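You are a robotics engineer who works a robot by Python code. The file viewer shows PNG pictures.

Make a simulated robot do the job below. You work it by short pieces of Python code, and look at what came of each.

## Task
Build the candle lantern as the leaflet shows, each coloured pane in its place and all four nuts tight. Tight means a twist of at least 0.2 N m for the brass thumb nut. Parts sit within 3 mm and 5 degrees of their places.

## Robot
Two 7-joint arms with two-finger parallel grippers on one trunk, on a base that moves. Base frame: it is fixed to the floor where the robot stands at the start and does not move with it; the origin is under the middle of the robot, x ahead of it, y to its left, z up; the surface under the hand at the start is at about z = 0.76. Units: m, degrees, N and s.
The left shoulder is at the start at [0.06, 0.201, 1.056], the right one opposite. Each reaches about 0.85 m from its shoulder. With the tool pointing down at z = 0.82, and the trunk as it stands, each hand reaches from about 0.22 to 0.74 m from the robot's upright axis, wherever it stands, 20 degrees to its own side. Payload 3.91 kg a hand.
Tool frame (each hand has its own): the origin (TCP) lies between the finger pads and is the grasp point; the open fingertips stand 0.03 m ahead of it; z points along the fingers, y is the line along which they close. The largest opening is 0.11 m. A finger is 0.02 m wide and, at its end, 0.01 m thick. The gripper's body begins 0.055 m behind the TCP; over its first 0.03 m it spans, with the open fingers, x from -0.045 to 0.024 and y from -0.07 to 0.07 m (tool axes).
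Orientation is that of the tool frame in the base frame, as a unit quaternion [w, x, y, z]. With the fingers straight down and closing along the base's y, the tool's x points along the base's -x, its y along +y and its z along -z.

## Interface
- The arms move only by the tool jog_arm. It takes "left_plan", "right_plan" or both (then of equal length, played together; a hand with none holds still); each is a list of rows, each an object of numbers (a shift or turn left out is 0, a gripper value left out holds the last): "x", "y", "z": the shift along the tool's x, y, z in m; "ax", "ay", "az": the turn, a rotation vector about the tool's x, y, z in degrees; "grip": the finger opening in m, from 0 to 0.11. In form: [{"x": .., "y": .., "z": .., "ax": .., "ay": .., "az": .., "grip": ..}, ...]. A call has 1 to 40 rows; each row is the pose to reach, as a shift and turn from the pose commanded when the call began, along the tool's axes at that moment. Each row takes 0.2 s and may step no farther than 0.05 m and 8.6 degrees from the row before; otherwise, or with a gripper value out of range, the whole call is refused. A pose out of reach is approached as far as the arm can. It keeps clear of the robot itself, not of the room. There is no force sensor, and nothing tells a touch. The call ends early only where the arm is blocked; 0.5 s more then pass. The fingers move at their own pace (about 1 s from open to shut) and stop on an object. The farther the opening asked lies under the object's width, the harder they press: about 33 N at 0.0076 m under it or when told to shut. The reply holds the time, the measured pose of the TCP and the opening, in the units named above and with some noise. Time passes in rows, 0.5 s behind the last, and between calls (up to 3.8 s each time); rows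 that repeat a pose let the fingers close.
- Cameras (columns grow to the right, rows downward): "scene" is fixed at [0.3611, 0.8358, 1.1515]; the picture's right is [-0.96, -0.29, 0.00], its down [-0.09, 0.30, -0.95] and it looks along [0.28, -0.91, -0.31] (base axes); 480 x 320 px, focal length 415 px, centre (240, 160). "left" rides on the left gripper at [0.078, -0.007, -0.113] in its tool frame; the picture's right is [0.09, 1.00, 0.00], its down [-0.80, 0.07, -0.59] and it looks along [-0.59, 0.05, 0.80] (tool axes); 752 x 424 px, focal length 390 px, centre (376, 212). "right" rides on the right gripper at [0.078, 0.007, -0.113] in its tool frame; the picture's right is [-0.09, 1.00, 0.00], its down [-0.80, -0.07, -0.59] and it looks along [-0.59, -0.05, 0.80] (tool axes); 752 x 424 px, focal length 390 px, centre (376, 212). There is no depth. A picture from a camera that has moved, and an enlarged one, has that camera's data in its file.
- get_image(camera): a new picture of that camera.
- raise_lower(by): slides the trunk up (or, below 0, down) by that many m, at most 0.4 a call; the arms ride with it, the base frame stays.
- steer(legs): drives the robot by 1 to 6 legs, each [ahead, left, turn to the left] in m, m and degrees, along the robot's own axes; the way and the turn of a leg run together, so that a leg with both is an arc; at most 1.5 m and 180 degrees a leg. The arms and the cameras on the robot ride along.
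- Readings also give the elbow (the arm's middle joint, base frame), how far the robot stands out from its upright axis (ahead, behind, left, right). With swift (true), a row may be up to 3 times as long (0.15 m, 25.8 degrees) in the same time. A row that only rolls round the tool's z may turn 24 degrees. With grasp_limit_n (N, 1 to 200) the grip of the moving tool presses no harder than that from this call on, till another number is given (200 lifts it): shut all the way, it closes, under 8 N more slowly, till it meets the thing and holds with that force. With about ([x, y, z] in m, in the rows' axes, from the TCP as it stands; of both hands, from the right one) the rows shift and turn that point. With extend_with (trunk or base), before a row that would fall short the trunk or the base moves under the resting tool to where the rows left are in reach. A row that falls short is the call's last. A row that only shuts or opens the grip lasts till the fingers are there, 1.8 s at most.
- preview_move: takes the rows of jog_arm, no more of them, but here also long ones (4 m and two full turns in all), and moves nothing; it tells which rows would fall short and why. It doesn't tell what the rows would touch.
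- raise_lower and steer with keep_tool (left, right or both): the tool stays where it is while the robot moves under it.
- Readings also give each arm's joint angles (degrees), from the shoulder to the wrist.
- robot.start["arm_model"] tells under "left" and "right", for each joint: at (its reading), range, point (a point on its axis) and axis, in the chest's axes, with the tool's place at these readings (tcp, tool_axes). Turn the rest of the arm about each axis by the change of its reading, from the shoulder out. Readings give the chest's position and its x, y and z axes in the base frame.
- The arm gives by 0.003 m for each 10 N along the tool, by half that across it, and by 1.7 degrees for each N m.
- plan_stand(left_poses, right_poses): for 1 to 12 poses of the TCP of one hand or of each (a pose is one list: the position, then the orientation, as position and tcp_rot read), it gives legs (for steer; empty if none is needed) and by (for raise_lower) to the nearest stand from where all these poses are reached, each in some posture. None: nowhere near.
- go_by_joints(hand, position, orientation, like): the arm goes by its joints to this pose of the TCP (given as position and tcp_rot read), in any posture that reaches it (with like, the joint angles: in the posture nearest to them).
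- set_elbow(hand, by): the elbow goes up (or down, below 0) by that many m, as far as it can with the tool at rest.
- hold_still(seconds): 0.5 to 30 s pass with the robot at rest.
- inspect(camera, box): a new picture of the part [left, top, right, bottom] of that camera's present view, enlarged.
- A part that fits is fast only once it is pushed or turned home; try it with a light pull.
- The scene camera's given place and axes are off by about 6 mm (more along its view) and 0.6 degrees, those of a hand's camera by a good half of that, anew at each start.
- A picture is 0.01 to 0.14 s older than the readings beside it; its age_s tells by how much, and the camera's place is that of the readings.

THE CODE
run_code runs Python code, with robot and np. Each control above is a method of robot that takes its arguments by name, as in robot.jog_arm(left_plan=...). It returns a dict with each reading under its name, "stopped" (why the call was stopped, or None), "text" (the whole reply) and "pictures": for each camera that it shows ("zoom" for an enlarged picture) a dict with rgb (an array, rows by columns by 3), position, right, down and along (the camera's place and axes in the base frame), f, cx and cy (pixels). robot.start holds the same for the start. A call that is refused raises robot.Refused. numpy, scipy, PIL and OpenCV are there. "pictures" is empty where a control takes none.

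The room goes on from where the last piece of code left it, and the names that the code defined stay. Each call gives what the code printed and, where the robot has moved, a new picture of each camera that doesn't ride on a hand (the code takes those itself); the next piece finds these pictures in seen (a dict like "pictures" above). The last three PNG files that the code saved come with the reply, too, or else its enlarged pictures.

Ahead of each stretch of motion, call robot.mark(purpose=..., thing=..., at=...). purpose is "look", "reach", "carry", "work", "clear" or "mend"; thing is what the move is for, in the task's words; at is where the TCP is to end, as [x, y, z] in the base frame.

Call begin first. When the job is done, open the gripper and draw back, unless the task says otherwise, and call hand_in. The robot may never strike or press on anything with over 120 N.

Request:
begin()

```text
The code runs in /workdir/runs/start0.
time_s: 0.0
left_position: [0.3757, 0.236, 1.1228]
left_tcp_rot: [0.0, 0.0, 1.0, 0.0]
left_gripper_width: 0.1101
left_joint angles: [-9.6, 5.6, 0.4, 98.5, -20.0, 80.8, 14.2]
left_elbow: [0.0961, 0.3126, 1.3738]
right_position: [0.3722, -0.4239, 1.0632]
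right_tcp_rot: [0.0, 0.0, 1.0, -0.001]
right_gripper_width: 0.1099
right_joint angles: [22.2, 8.5, -0.9, 93.5, -19.6, 71.6, -17.8]
right_elbow: [0.1065, -0.3365, 1.3623]
trunk travel left (down, up): [-0.5, 0.09]
robot x, y, heading: [-0.0012, -0.0039, -0.1]
stands out: [0.42, 0.29, 0.379, 0.494]
chest position: [-0.0138, -0.0012, 1.0572]
chest axes: [[0.9999, 0.0, 0.012], [0.0, 1.0, 0.0003], [-0.012, -0.0003, 0.9999]]
at 0 s; pictures: scene
```

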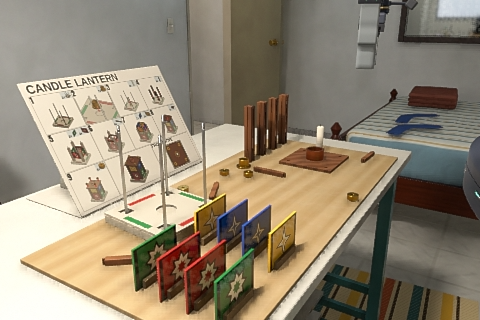

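```python
from PIL import Image
import json
def save(p, name):
    Image.fromarray(np.asarray(p['rgb']).astype(np.uint8)).save(name)
print(robot.start.keys())
print(robot.start['arm_model'])
r = robot.get_image(camera='left'); pl0 = r['pictures']['left']; save(pl0,'l.png')
r = robot.get_image(camera='right'); pr0 = r['pictures']['right']; save(pr0,'r.png')
print({k:v for k,v in pl0.items() if k!='rgb'})
r = robot.inspect(camera='scene', box=[10,60,210,220]); z=r['pictures']['zoom']; save(z,'z.png'); print(z['rgb'].shape)
print(r['text'])
```

```text
dict_keys(['stopped', 'text', 'time_s', 'left_position', 'left_tcp_rot', 'left_gripper_width', 'left_joint angles', 'left_elbow', 'right_position', 'right_tcp_rot', 'right_gripper_width', 'right_joint angles', 'right_elbow', 'trunk travel left (down, up)', 'robot x, y, heading', 'stands out', 'chest position', 'chest axes', 'pictures', 'arm_model'])
{'left': {'at': [-9.57, 5.61, 0.4, 98.48, -19.96, 80.76, 14.16], 'range': [[-129.0, 129.0], [-84.0, 118.0], [-147.0, 147.0], [2.0, 152.0], [-164.0, 164.0], [-115.0, 115.0], [-172.0, 172.0]], 'point': [[0.0708, 0.1465, -0.1538], [0.0726, 0.2018, -0.0026], [0.0836, 0.2349, 0.0926], [0.109, 0.3121, 0.3148], [0.2042, 0.288, 0.2966], [0.4064, 0.2367, 0.2579], [0.4048, 0.2367, 0.1879]], 'axis': [[0.0113, 0.3432, 0.9392], [0.1622, 0.9262, -0.3404], [-0.1076, -0.3263, -0.9391], [0.1691, 0.9248, -0.3407], [-0.9531, 0.2415, 0.1824], [0.2446, 0.9696, -0.0055], [0.0228, -0.0001, 0.9998]], 'slides': [False, False, False, False, False, False, False], 'tcp': [0.4017, 0.2367, 0.0529], 'tool_axes': [[-0.9998, 0.0001, 0.0228], [0.0001, 1.0, 0.0001], [-0.0228, 0.0001, -0.9998]]}, 'right': {'at': [22.17, 8.45, -0.88, 93.48, -19.56, 71.57, -17.75], 'range': [[-129.0, 129.0], [-84.0, 118.0], [-147.0,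 147.0], [2.0, 152.0], [-164.0, 164.0], [-115.0, 115.0], [-172.0, 172.0]], 'point': [[0.0708, -0.1459, -0.1537], [0.0726, -0.201, -0.0025], [0.0875, -0.2407, 0.0896], [0.1223, -0.3332, 0.3046], [0.2118, -0.3621, 0.271], [0.4019, -0.4235, 0.1996], [0.4003, -0.4235, 0.1297]], 'axis': [[-0.0113, 0.3426, -0.9394], [0.3812, 0.87, 0.3127], [0.147, -0.391, 0.9086], [0.3952, 0.8653, 0.3084], [0.8961, -0.2894, -0.3364], [0.3049, 0.9524, -0.0073], [-0.0226, -0.0004, -0.9998]], 'slides': [False, False, False, False, False, False, False], 'tcp': [0.3973, -0.4236, -0.0053], 'tool_axes': [[-0.9998, 0.0001, 0.0226], [0.0001, 1.0, -0.0004], [-0.0226, -0.0004, -0.9998]]}}
{'position': array([0.295 , 0.2287, 1.2372]), 'right': array([-8.800e-02,  9.961e-01, -6.000e-04]), 'down': array([0.8003, 0.071 , 0.5954]), 'along': array([ 0.5932,  0.0519, -0.8034]), 'f': 390.3, 'cx': 376.0, 'cy': 212.0, 'age_s': 0.047}
(320, 480, 3)
2.00 times; it has an f, cx and cy of its own
at 0 s; pictures: l.png, r.png, z.png
```

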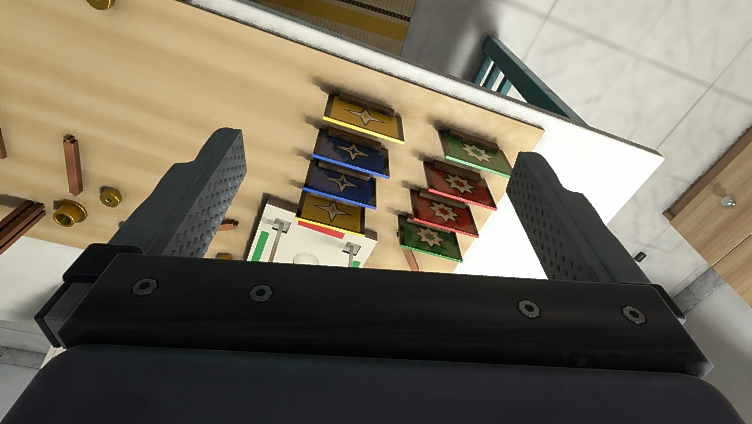

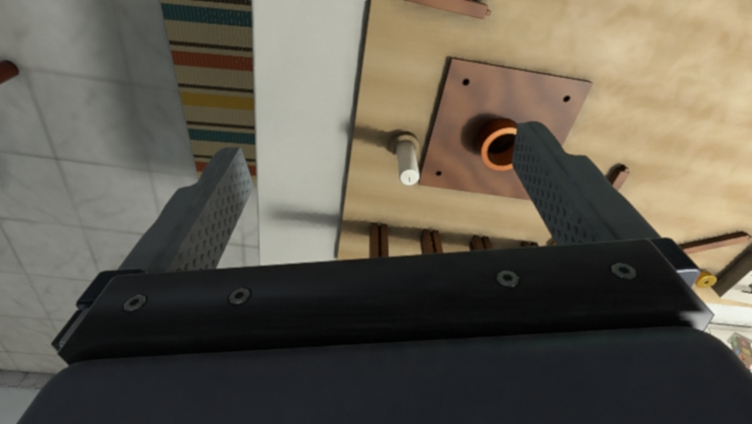

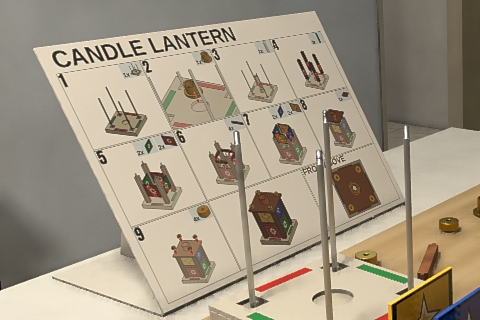

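```python
def zoom(cam, box, name=None, up=1):
    r = robot.inspect(camera=cam, box=[int(b) for b in box]); z=r['pictures']['zoom']
    if name:
        im = Image.fromarray(np.asarray(z['rgb']).astype(np.uint8))
        if up!=1: im = im.resize((int(im.width*up), int(im.height*up)), Image.LANCZOS)
        im.save(name)
    return z
zoom('scene',[25,80,115,140],'z1.png',2.5)
zoom('scene',[95,70,185,130],'z2.png',2.5)
zoom('scene',[45,120,135,180],'z3.png',2.5)
```

```text
at 0 s; pictures: z1.png, z2.png, z3.png
```

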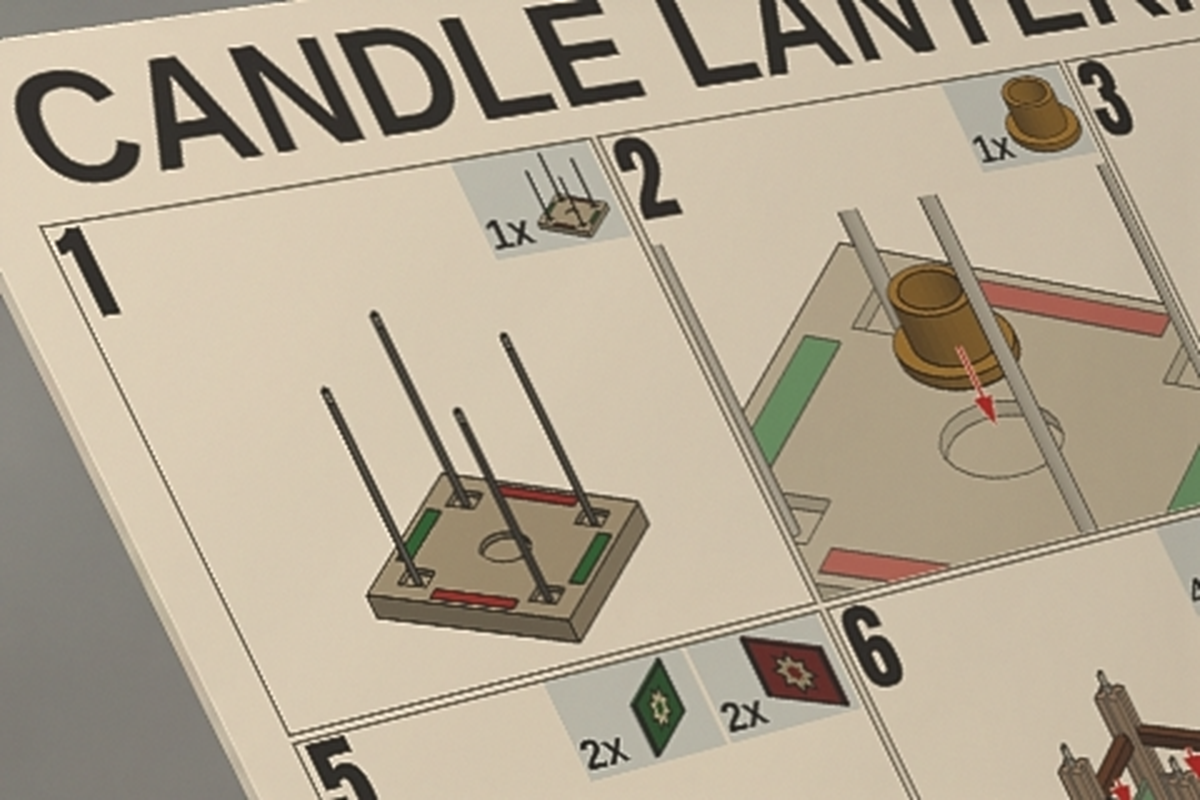

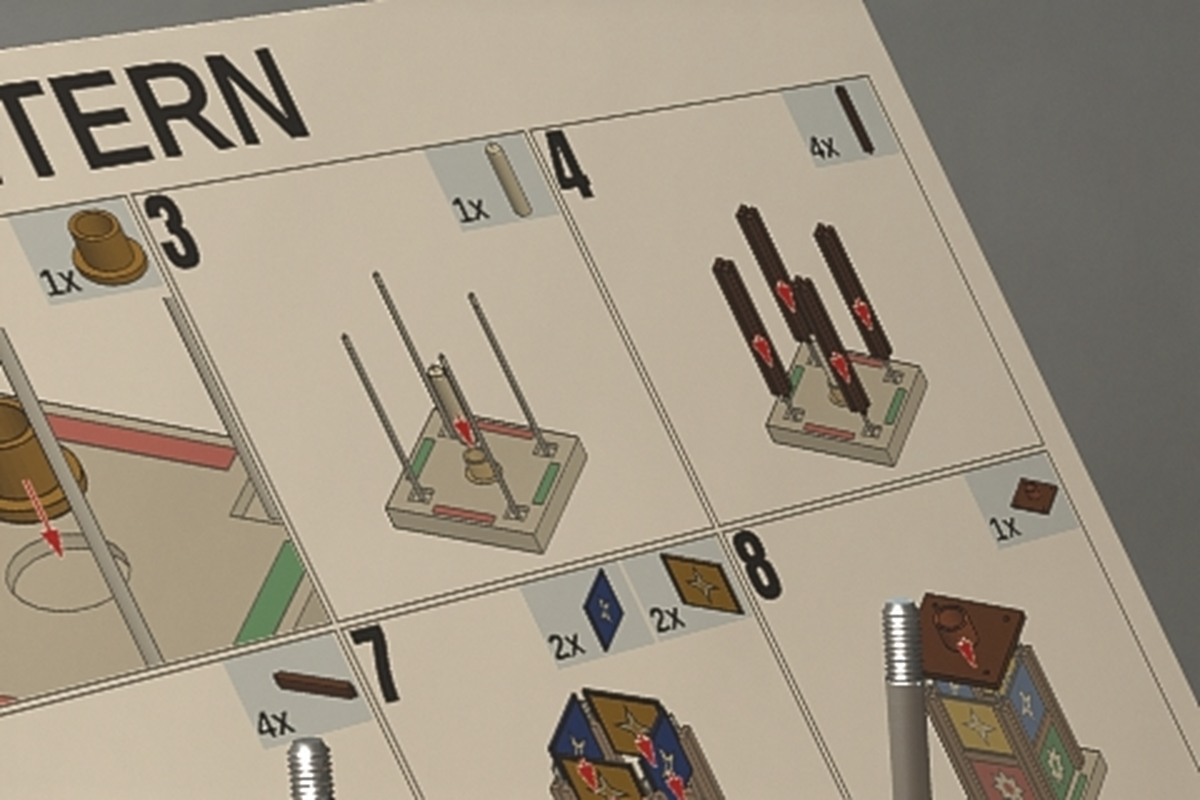

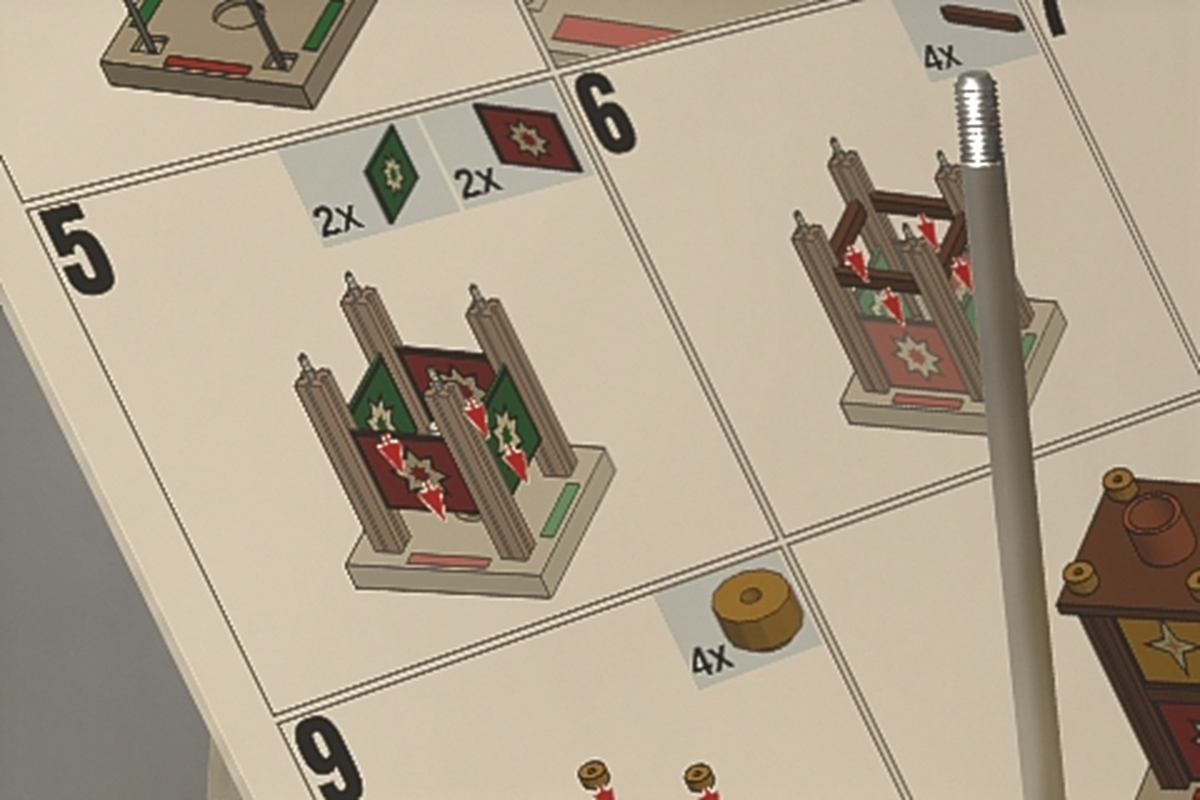

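```python
zoom('scene',[115,105,195,158],'z1.png',2.5)
zoom('scene',[60,155,140,208],'z2.png',2.5)
zoom('scene',[115,135,195,188],'z3.png',2.5)
```

```text
at 0 s; pictures: z1.png, z2.png, z3.png
```

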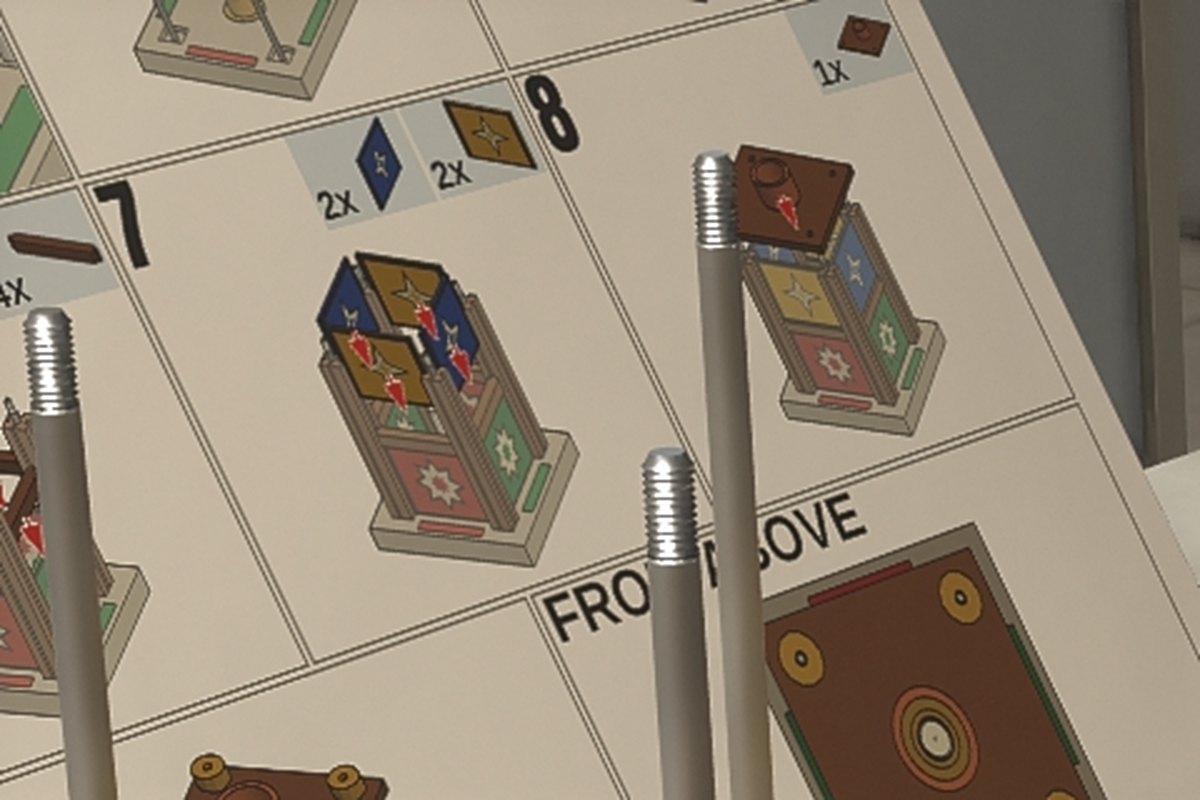

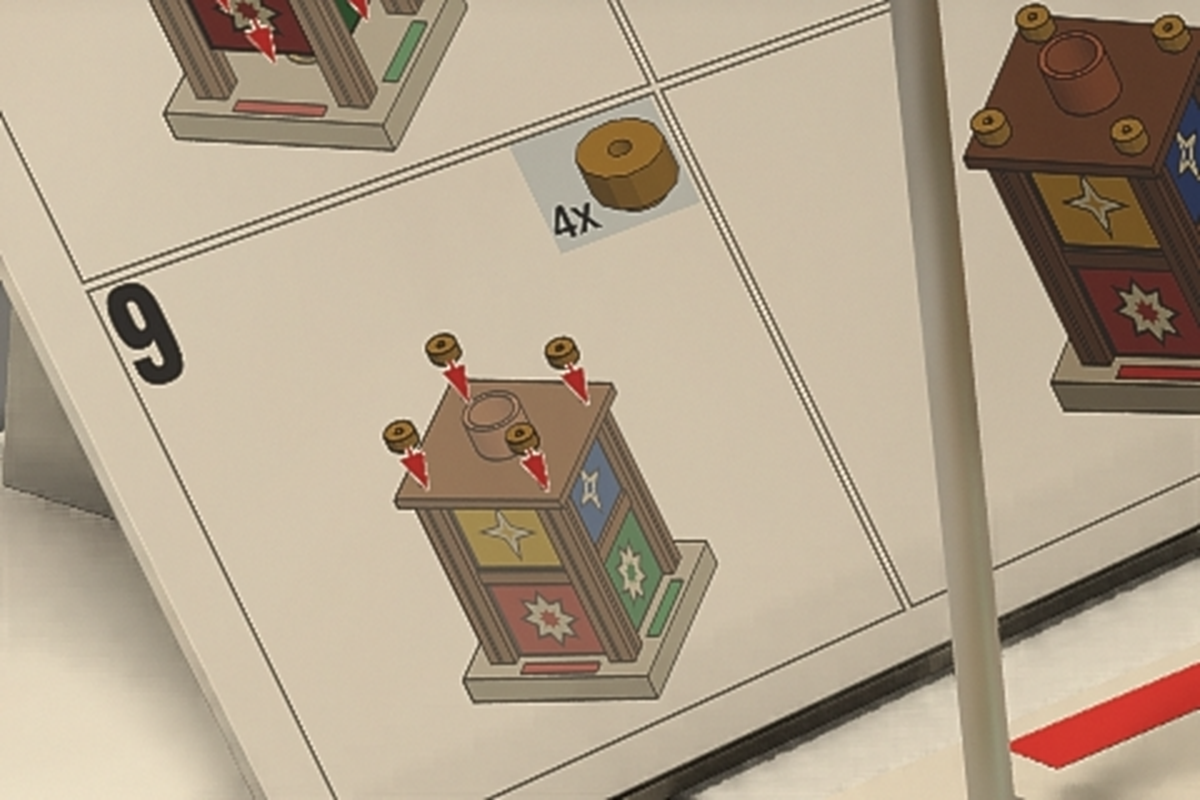

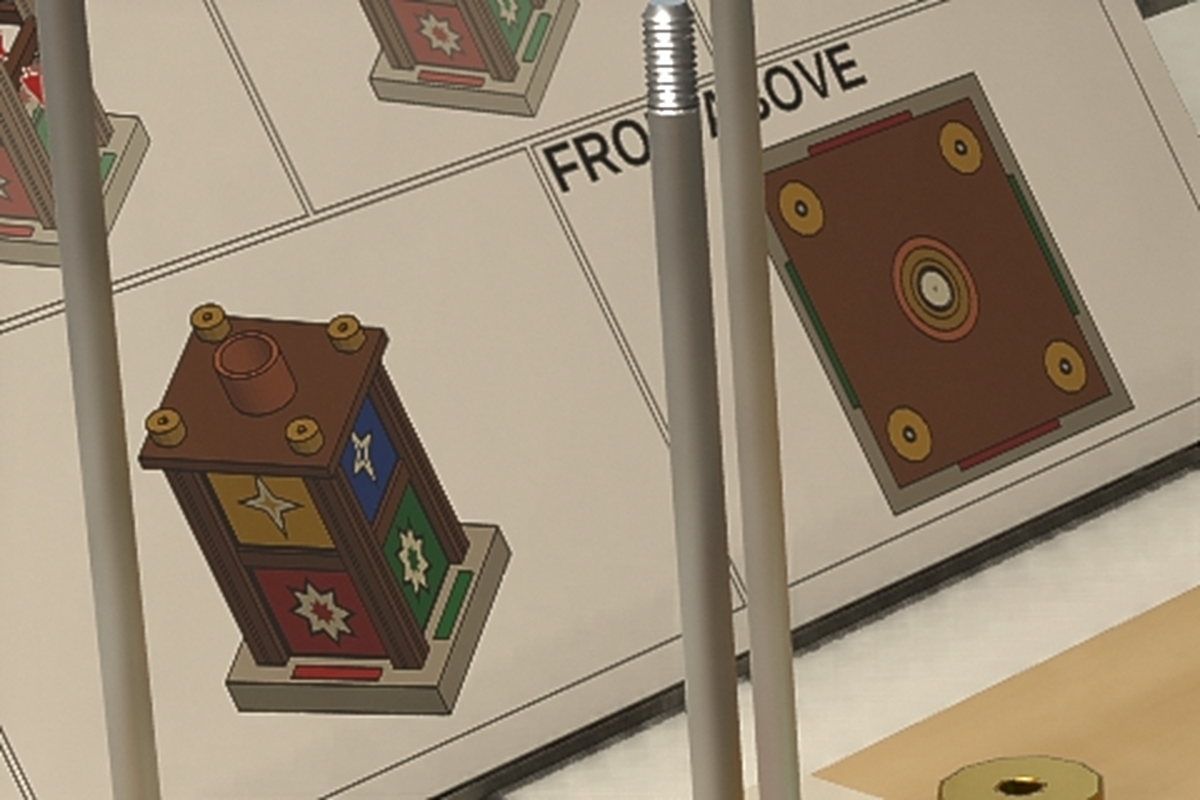

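```python
zoom('scene',[90,110,240,250],'z1.png',2.5)
zoom('scene',[220,85,385,210],'z2.png',2.5)
zoom('scene',[95,185,305,320],'z3.png',2.5)
```

```text
at 0 s; pictures: z1.png, z2.png, z3.png
```

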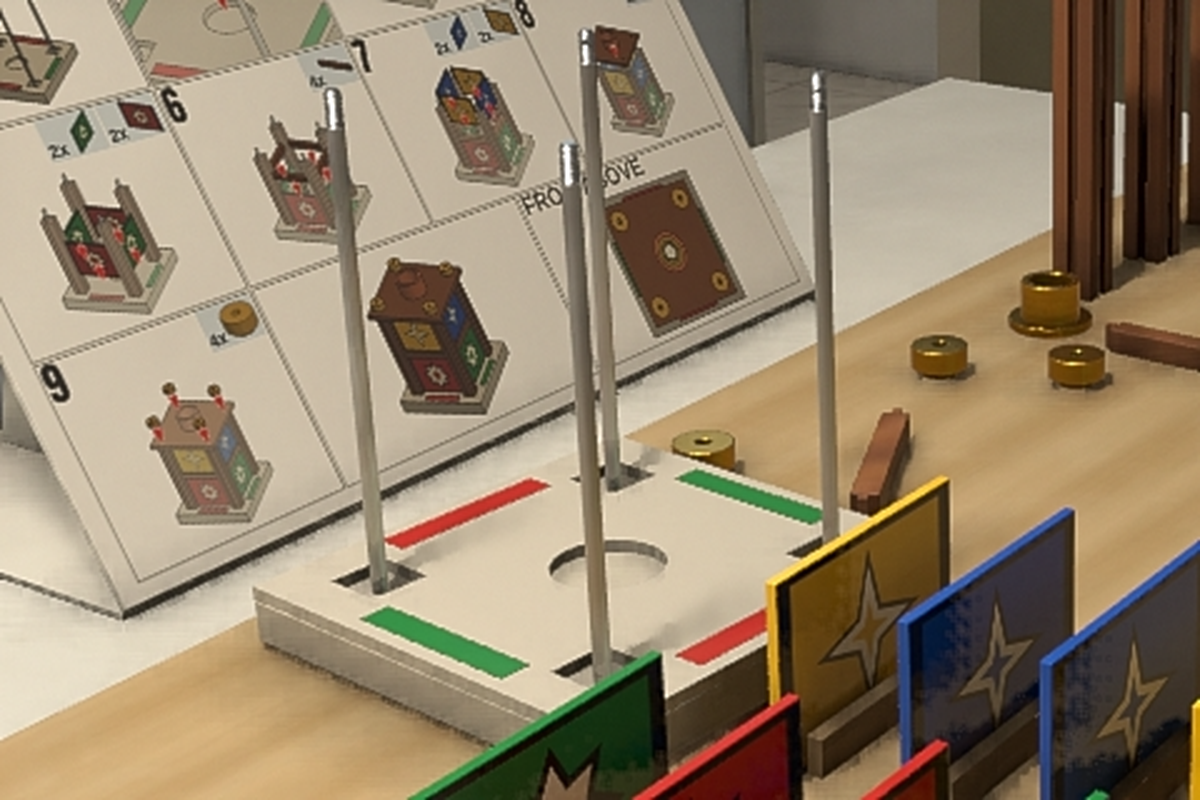

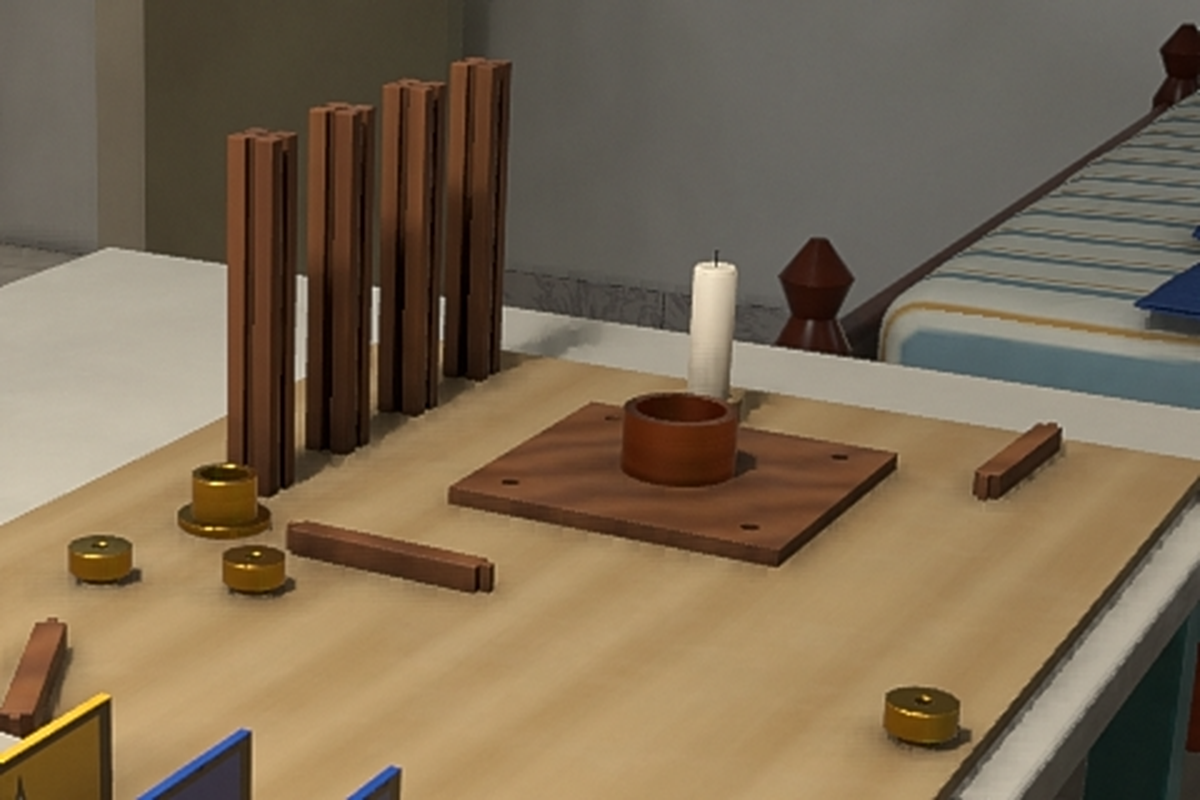

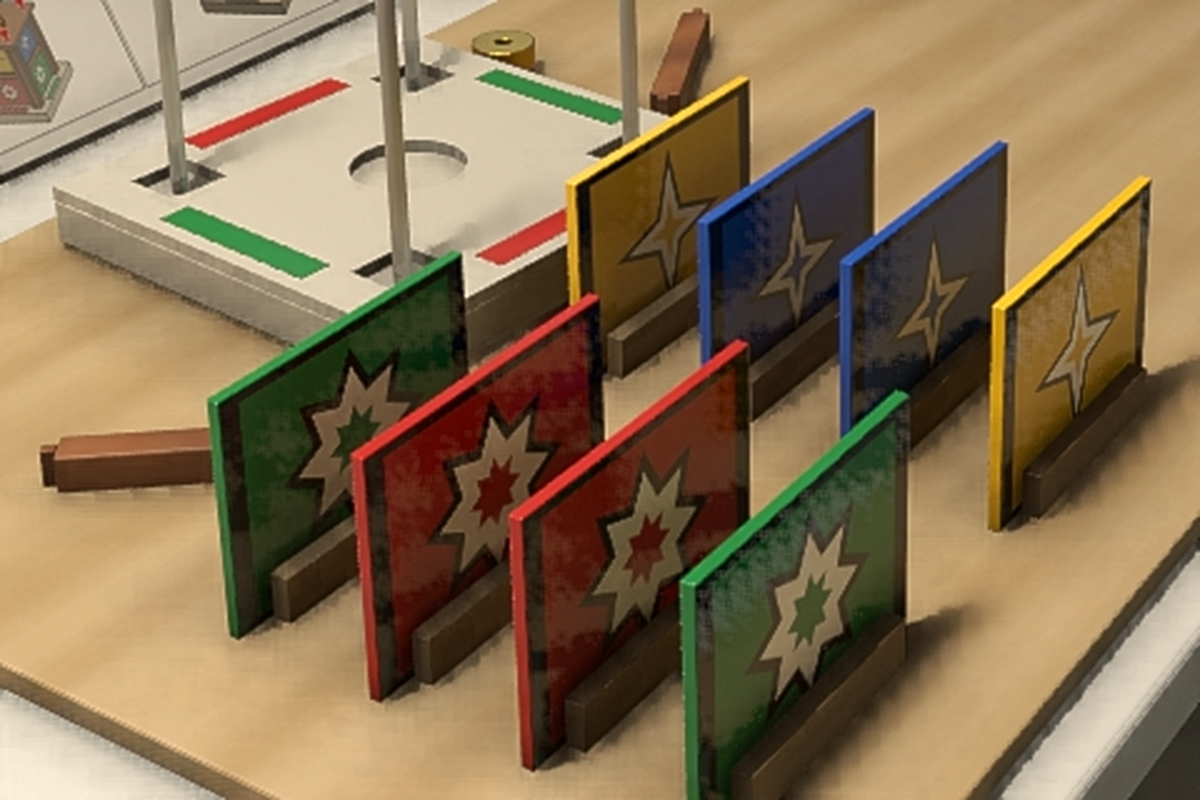

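```python
zoom('scene',[238,88,298,128],'z1.png',2.5)
zoom('left',[230,80,530,280],'z2.png',1.7)
zoom('left',[0,100,260,280],'z3.png',1.7)
```

```text
at 0 s; pictures: z1.png, z2.png, z3.png
```

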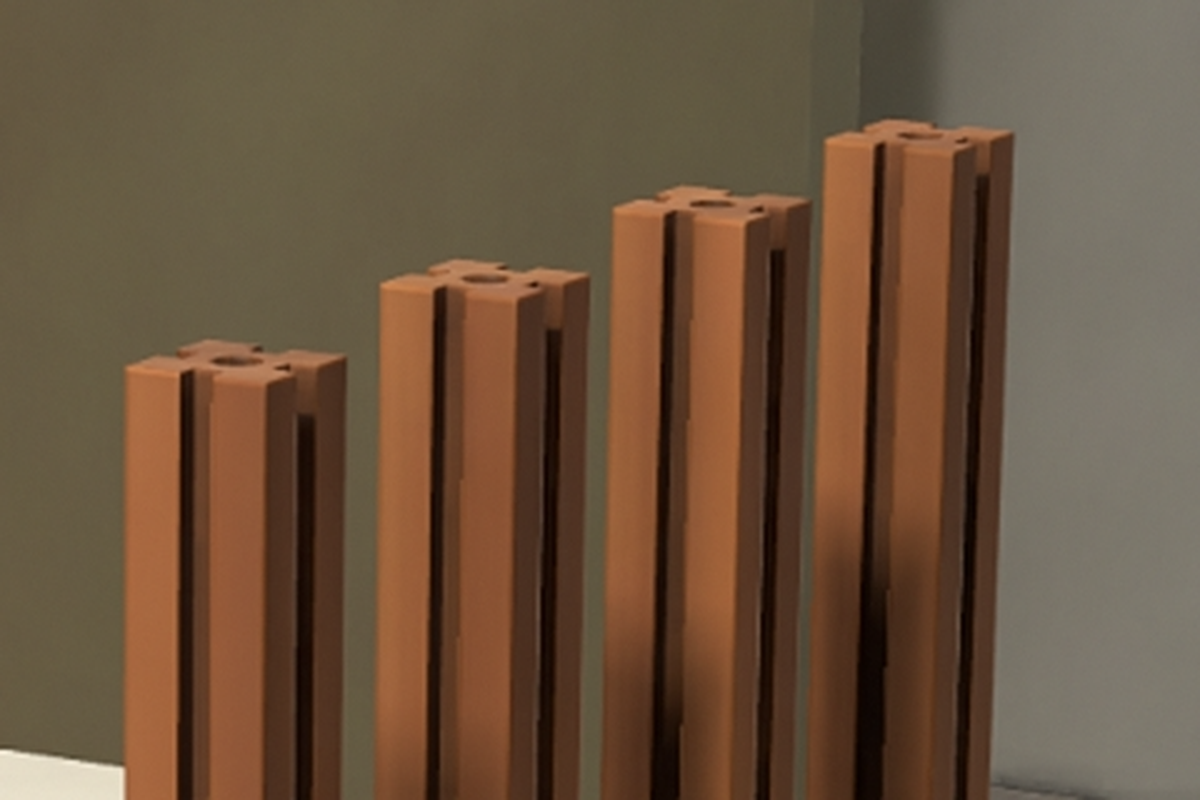

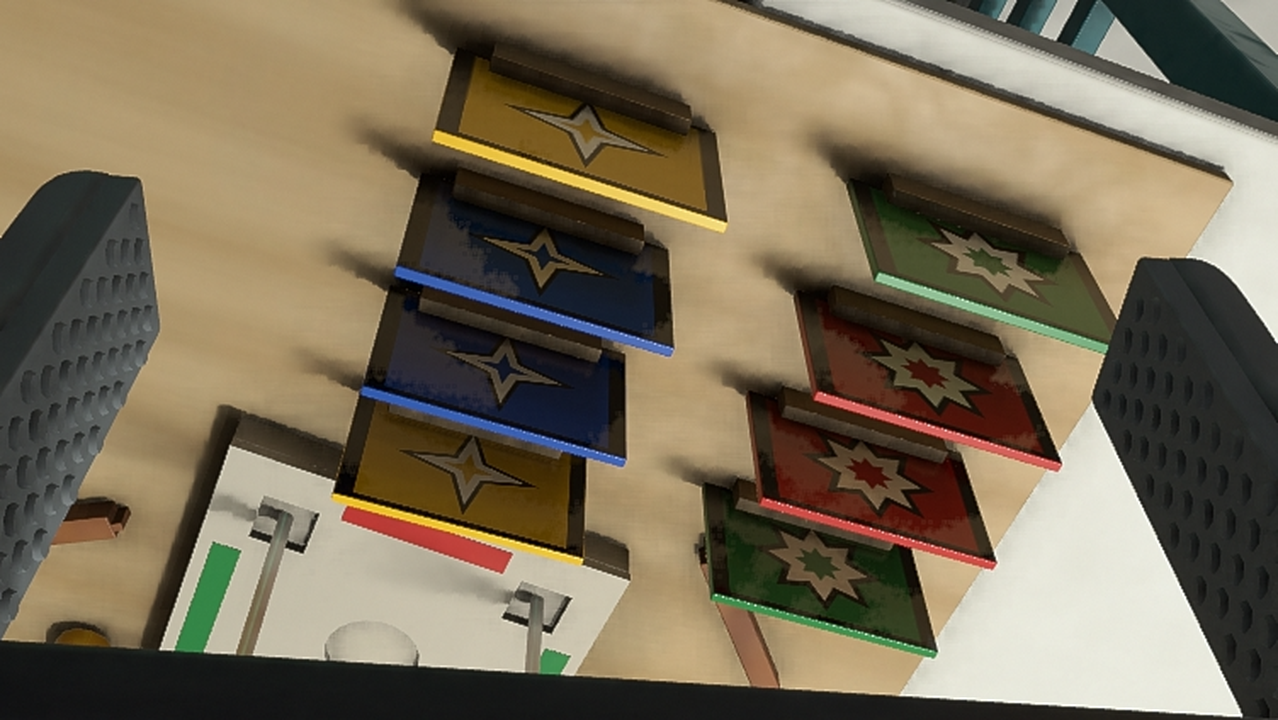

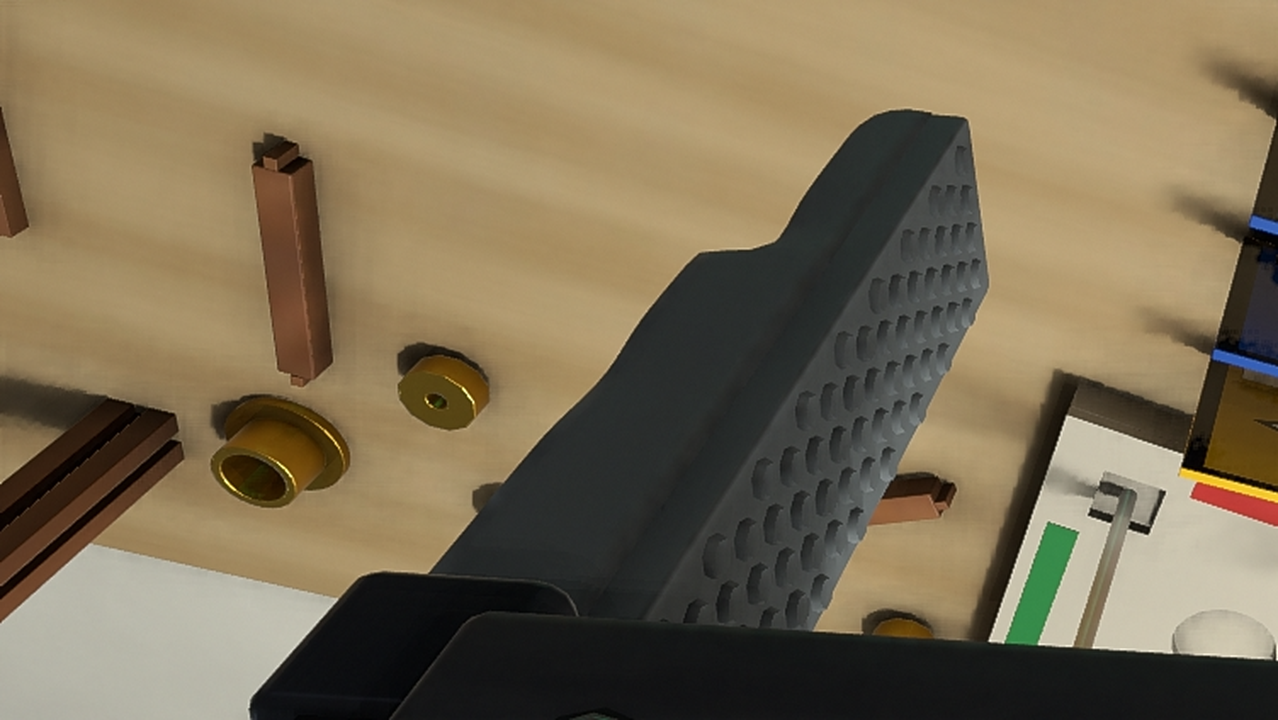

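```python
import cv2
from scipy.spatial.transform import Rotation as Rot
from scipy.optimize import least_squares
np.set_printoptions(precision=4, suppress=True, linewidth=160)
def scaled(p,s):
    q=dict(p); im=Image.fromarray(np.asarray(p['rgb']).astype(np.uint8))
    q['rgb']=np.array(im.resize((int(round(im.width*s)),int(round(im.height*s))),Image.LANCZOS))
    q['f']=p['f']*s; q['cx']=p['cx']*s; q['cy']=p['cy']*s
    return q
def Z(cam,box,name=None,s=None):
    r=robot.inspect(camera=cam, box=[int(b) for b in box]); z=r['pictures']['zoom']
    if s is None: s = 2.5 if cam=='scene' else 1.5
    q=scaled(z,s); q['cam']=cam
    if name: save(q,name)
    return q
def ray(p,u,v):
    d=np.array(p['along'])+np.array(p['right'])*(u-p['cx'])/p['f']+np.array(p['down'])*(v-p['cy'])/p['f']
    return np.array(p['position']), d/np.linalg.norm(d)
def onz(p,u,v,z):
    o,d=ray(p,u,v); return o+d*(z-o[2])/d[2]
def proj(p,X):
    X=np.atleast_2d(X)-np.array(p['position'])
    zc=X@np.array(p['along'])
    return np.stack([p['cx']+p['f']*(X@np.array(p['right']))/zc, p['cy']+p['f']*(X@np.array(p['down']))/zc],1)
def tri(obs):
    A=np.zeros((3,3));b=np.zeros(3);L=[]
    for p,u,v in obs:
        o,d=ray(p,u,v);M=np.eye(3)-np.outer(d,d);A+=M;b+=M@o;L.append((o,M))
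    X=np.linalg.solve(A,b)
    return X,[round(float(np.linalg.norm(M@(X-o)))*1000,1) for o,M in L]
S1=Z('scene',[90,110,240,250]); S2=Z('scene',[220,85,385,210]); S3=Z('scene',[95,185,305,320])
L2=Z('left',[230,80,530,280],s=1.7); L3=Z('left',[0,100,260,280],s=1.7)
R1=Z('right',[330,0,660,260],'z1.png',s=1.7)
for k in (S1,L2): print({a:b for a,b in k.items() if a!='rgb'})
# pane top corners
pairs={'Y1a':((1145,178),(434,137)),'Y1b':((998,303),(726,227)),
'B1a':((1002,143),(396,271)),'B1b':((846,262),(672,351)),
'B2a':((869,110),(361,391)),'B2b':((704,220),(626,461)),
'Y2a':((744,77),(333,495)),'Y2b':((571,183),(583,561)),
'G1a':((902,393),(876,277)),
'R1a':((742,342),(814,396)),'R1b':((516,516),(1060,467)),
'R2a':((593,296),(761,501)),'R2b':((358,455),(996,565)),
'G2a':((456,254),(712,598)),'G2b':((214,400),(936,655))}
for k,(a,b) in pairs.items():
    print(k,*tri([(S3,*a),(L2,*b)]))
print('nut',*tri([(S2,255,554),(L3,436,401)]))
print('cup',*tri([(S2,224,471),(L3,253,477)]))
print('recess',*tri([(S1,608,560),(L2,371,648)]))
```

```text
{'position': array([0.3611, 0.8358, 1.1515]), 'right': array([-0.9566, -0.2915,  0.    ]), 'down': array([-0.0915,  0.3004, -0.9494]), 'along': array([ 0.2767, -0.9082, -0.3141]), 'f': 2372.5, 'cx': 1028.5, 'cy': 285.75, 'age_s': 0.096, 'cam': 'scene'}
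{'position': array([0.295 , 0.2287, 1.2372]), 'right': array([-0.088 ,  0.9961, -0.0006]), 'down': array([0.8003, 0.071 , 0.5954]), 'along': array([ 0.5932,  0.0519, -0.8034]), 'f': 1406.58, 'cx': 624.75, 'cy': 475.66, 'age_s': 0.047, 'cam': 'left'}
Y1a [0.4621 0.1875 0.8458] [3.1, 3.1]
Y1b [0.4853 0.2766 0.8452] [1.7, 1.7]
B1a [0.508 0.176 0.846] [2.5, 2.5]
B1b [0.5312 0.2649 0.8448] [1.5, 1.5]
B2a [0.554  0.1641 0.8462] [2.2, 2.2]
B2b [0.5767 0.2538 0.8456] [0.9, 0.9]
Y2a [0.599  0.1534 0.8471] [1.1, 1.1]
Y2b [0.6228 0.2423 0.8456] [0.8, 0.8]
G1a [0.4988 0.3261 0.8435] [2.0, 2.0]
R1a [0.5451 0.314  0.8438] [1.6, 1.6]
R1b [0.5684 0.4043 0.8426] [0.7, 0.7]
R2a [0.591  0.3028 0.844 ] [0.9, 0.9]
R2b [0.6141 0.3929 0.8433] [0.2, 0.2]
G2a [0.6374 0.2913 0.8442] [1.0, 1.0]
G2b [0.6603 0.3809 0.8435] [0.2, 0.2]
nut [ 0.6281 -0.1079  0.7983] [2.5, 2.5]
cup [ 0.6595 -0.1734  0.8087] [1.9, 1.9]
recess [0.7197 0.1574 0.8006] [1.4, 1.4]
at 0 s; pictures: z1.png
```

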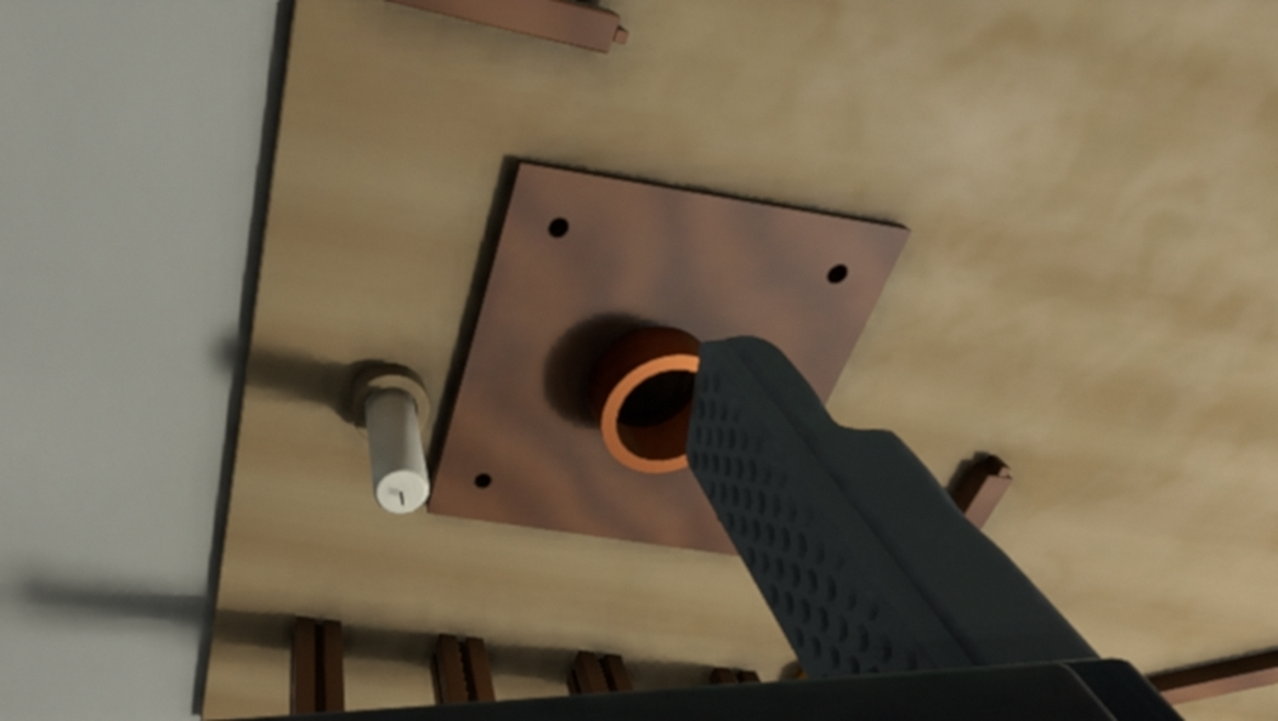

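```python
for k,(a,b) in {'h1':((750,527),(837,273)),'h2':((840,457),(558,228)),'h3':((612,418),(483,481)),'candle':((715,266),(402,492)),'c1':((779,551),(909,229)),'c2':((897,454),(520,163)),'c3':((591,403),(429,511)),'chim':((680,408),(665,413))}.items():
    print(k,*tri([(S2,*a),(R1,*b)]))
for z in (0.775,0.78):
  print('z',z)
  for k,a in {'post1b':(268,497),'post2b':(343,454),'post3b':(416,416),'post4b':(480,380),'nutA':(100,573),'nutB':(254,583),'nutC':(921,731),'cup':(224,521),'rail a':(293,551),'rail b':(490,590),'rail2a':(985,499),'rail2b':(1052,452)}.items(): print(k,onz(S2,*a,z))
for k,a in {'pocket1':(379,578),'pocket2':(603,667),'pocket3':(613,477),'pocket4':(830,546),'rec':(608,560)}.items(): print(k,onz(S1,*a,0.80))
print(tri([(S1,829,544),(L2,285,524)]), tri([(S1,603,667),(L2,537,607)]))
print('G2 bottom',tri([(S3,235,636),(L2,913,548)]), tri([(S3,996,529),(L2,715,133)]))
```

```text
h1 [ 0.4502 -0.2371  0.7842] [3.5, 3.5]
h2 [ 0.4221 -0.341   0.7862] [4.8, 4.8]
h3 [ 0.5269 -0.3675  0.7872] [2.7, 2.7]
candle [ 0.4873 -0.4042  0.8551] [2.9, 2.9]
c1 [ 0.4362 -0.2138  0.783 ] [3.7, 3.7]
c2 [ 0.3982 -0.3549  0.7854] [5.2, 5.2]
c3 [ 0.5402 -0.3901  0.7868] [2.5, 2.5]
chim [ 0.4882 -0.3037  0.8135] [2.3, 2.3]
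z 0.775
post1b [ 0.657  -0.2387  0.775 ]
post2b [ 0.6404 -0.309   0.775 ]
post3b [ 0.6211 -0.3783  0.775 ]
post4b [ 0.6037 -0.4494  0.775 ]
nutA [ 0.6966 -0.1254  0.775 ]
nutB [ 0.6333 -0.1325  0.775 ]
nutC [ 0.369  -0.0583  0.775 ]
cup [ 0.6665 -0.202   0.775 ]
rail a [ 0.6281 -0.1739  0.775 ]
rail b [ 0.5406 -0.1524  0.775 ]
rail2a [ 0.3534 -0.3283  0.775 ]
rail2b [ 0.3251 -0.4083  0.775 ]
z 0.78
post1b [ 0.6531 -0.2244  0.78  ]
post2b [ 0.6367 -0.2938  0.78  ]
post3b [ 0.6177 -0.3622  0.78  ]
post4b [ 0.6004 -0.4323  0.78  ]
nutA [ 0.6921 -0.1126  0.78  ]
nutB [ 0.6297 -0.1196  0.78  ]
nutC [ 0.3689 -0.0464  0.78  ]
cup [ 0.6624 -0.1882  0.78  ]
rail a [ 0.6246 -0.1605  0.78  ]
rail b [ 0.5382 -0.1393  0.78  ]
rail2a [ 0.3535 -0.3129  0.78  ]
rail2b [ 0.3256 -0.3918  0.78  ]
pocket1 [0.7911 0.1905 0.8   ]
pocket2 [0.6877 0.2275 0.8   ]
pocket3 [0.7542 0.0863 0.8   ]
pocket4 [0.6525 0.1207 0.8   ]
rec [0.7224 0.1543 0.8   ]
(array([0.651 , 0.1254, 0.8031]), [0.1, 0.1]) (array([0.6884, 0.2266, 0.7997]), [0.4, 0.4])
G2 bottom (array([0.6602, 0.3831, 0.7768]), [1.5, 1.5]) (array([0.4843, 0.2767, 0.7751]), [1.8, 1.8])
at 0 s; pictures: none, as the robot has not moved
```

```python
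S0=robot.get_image(camera='scene')['pictures']['scene']
print('table edge', [onz(pl0,u,v,0.765) for u,v in [(185,0),(440,75),(665,155)]])
print('board', [onz(pl0,u,v,0.775) for u,v in [(170,0),(543,128),(455,272)]])
print('table scene',[onz(S0,u,v,0.765) for u,v in [(411,152),(275,320),(222,124)]])
print('floor legs', onz(S0,372,318,0.0), onz(pl0,480,40,0), onz(pl0,490,38,0.0))
G=Z('scene',[320,0,440,80],'z1.png')
G2=Z('scene',[290,130,480,320],'z2.png')
G3=Z('left',[400,0,752,220],'z3.png')
P=[];Q=[]
for i in range(20):
    r=robot.get_image(camera='left'); p=r['pictures']['left']; P.append(p['position']); Q.append(p['along'])
print(r.keys()); print(np.std(P,0)*1000,np.std(Q,0)*57.3)
print(r['text'])
```

```text
table edge [array([0.3795, 0.03  , 0.765 ]), array([0.4339, 0.3175, 0.765 ]), array([0.513 , 0.6417, 0.765 ])]
board [array([0.3791, 0.0185, 0.775 ]), array([0.4851, 0.4583, 0.775 ]), array([0.7484, 0.4004, 0.775 ])]
table scene [array([ 0.2102, -0.5153,  0.765 ]), array([0.4525, 0.3714, 0.765 ]), array([ 0.9049, -0.701 ,  0.765 ])]
floor legs [ 0.255  -0.6757  0.    ] [0.5469 0.5607 0.    ] [0.5389 0.5889 0.    ]
dict_keys(['stopped', 'text', 'taken', 'pictures'])
[0. 0. 0.] [0. 0. 0.]
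taken
at 0 s; pictures: z1.png, z2.png, z3.png
```

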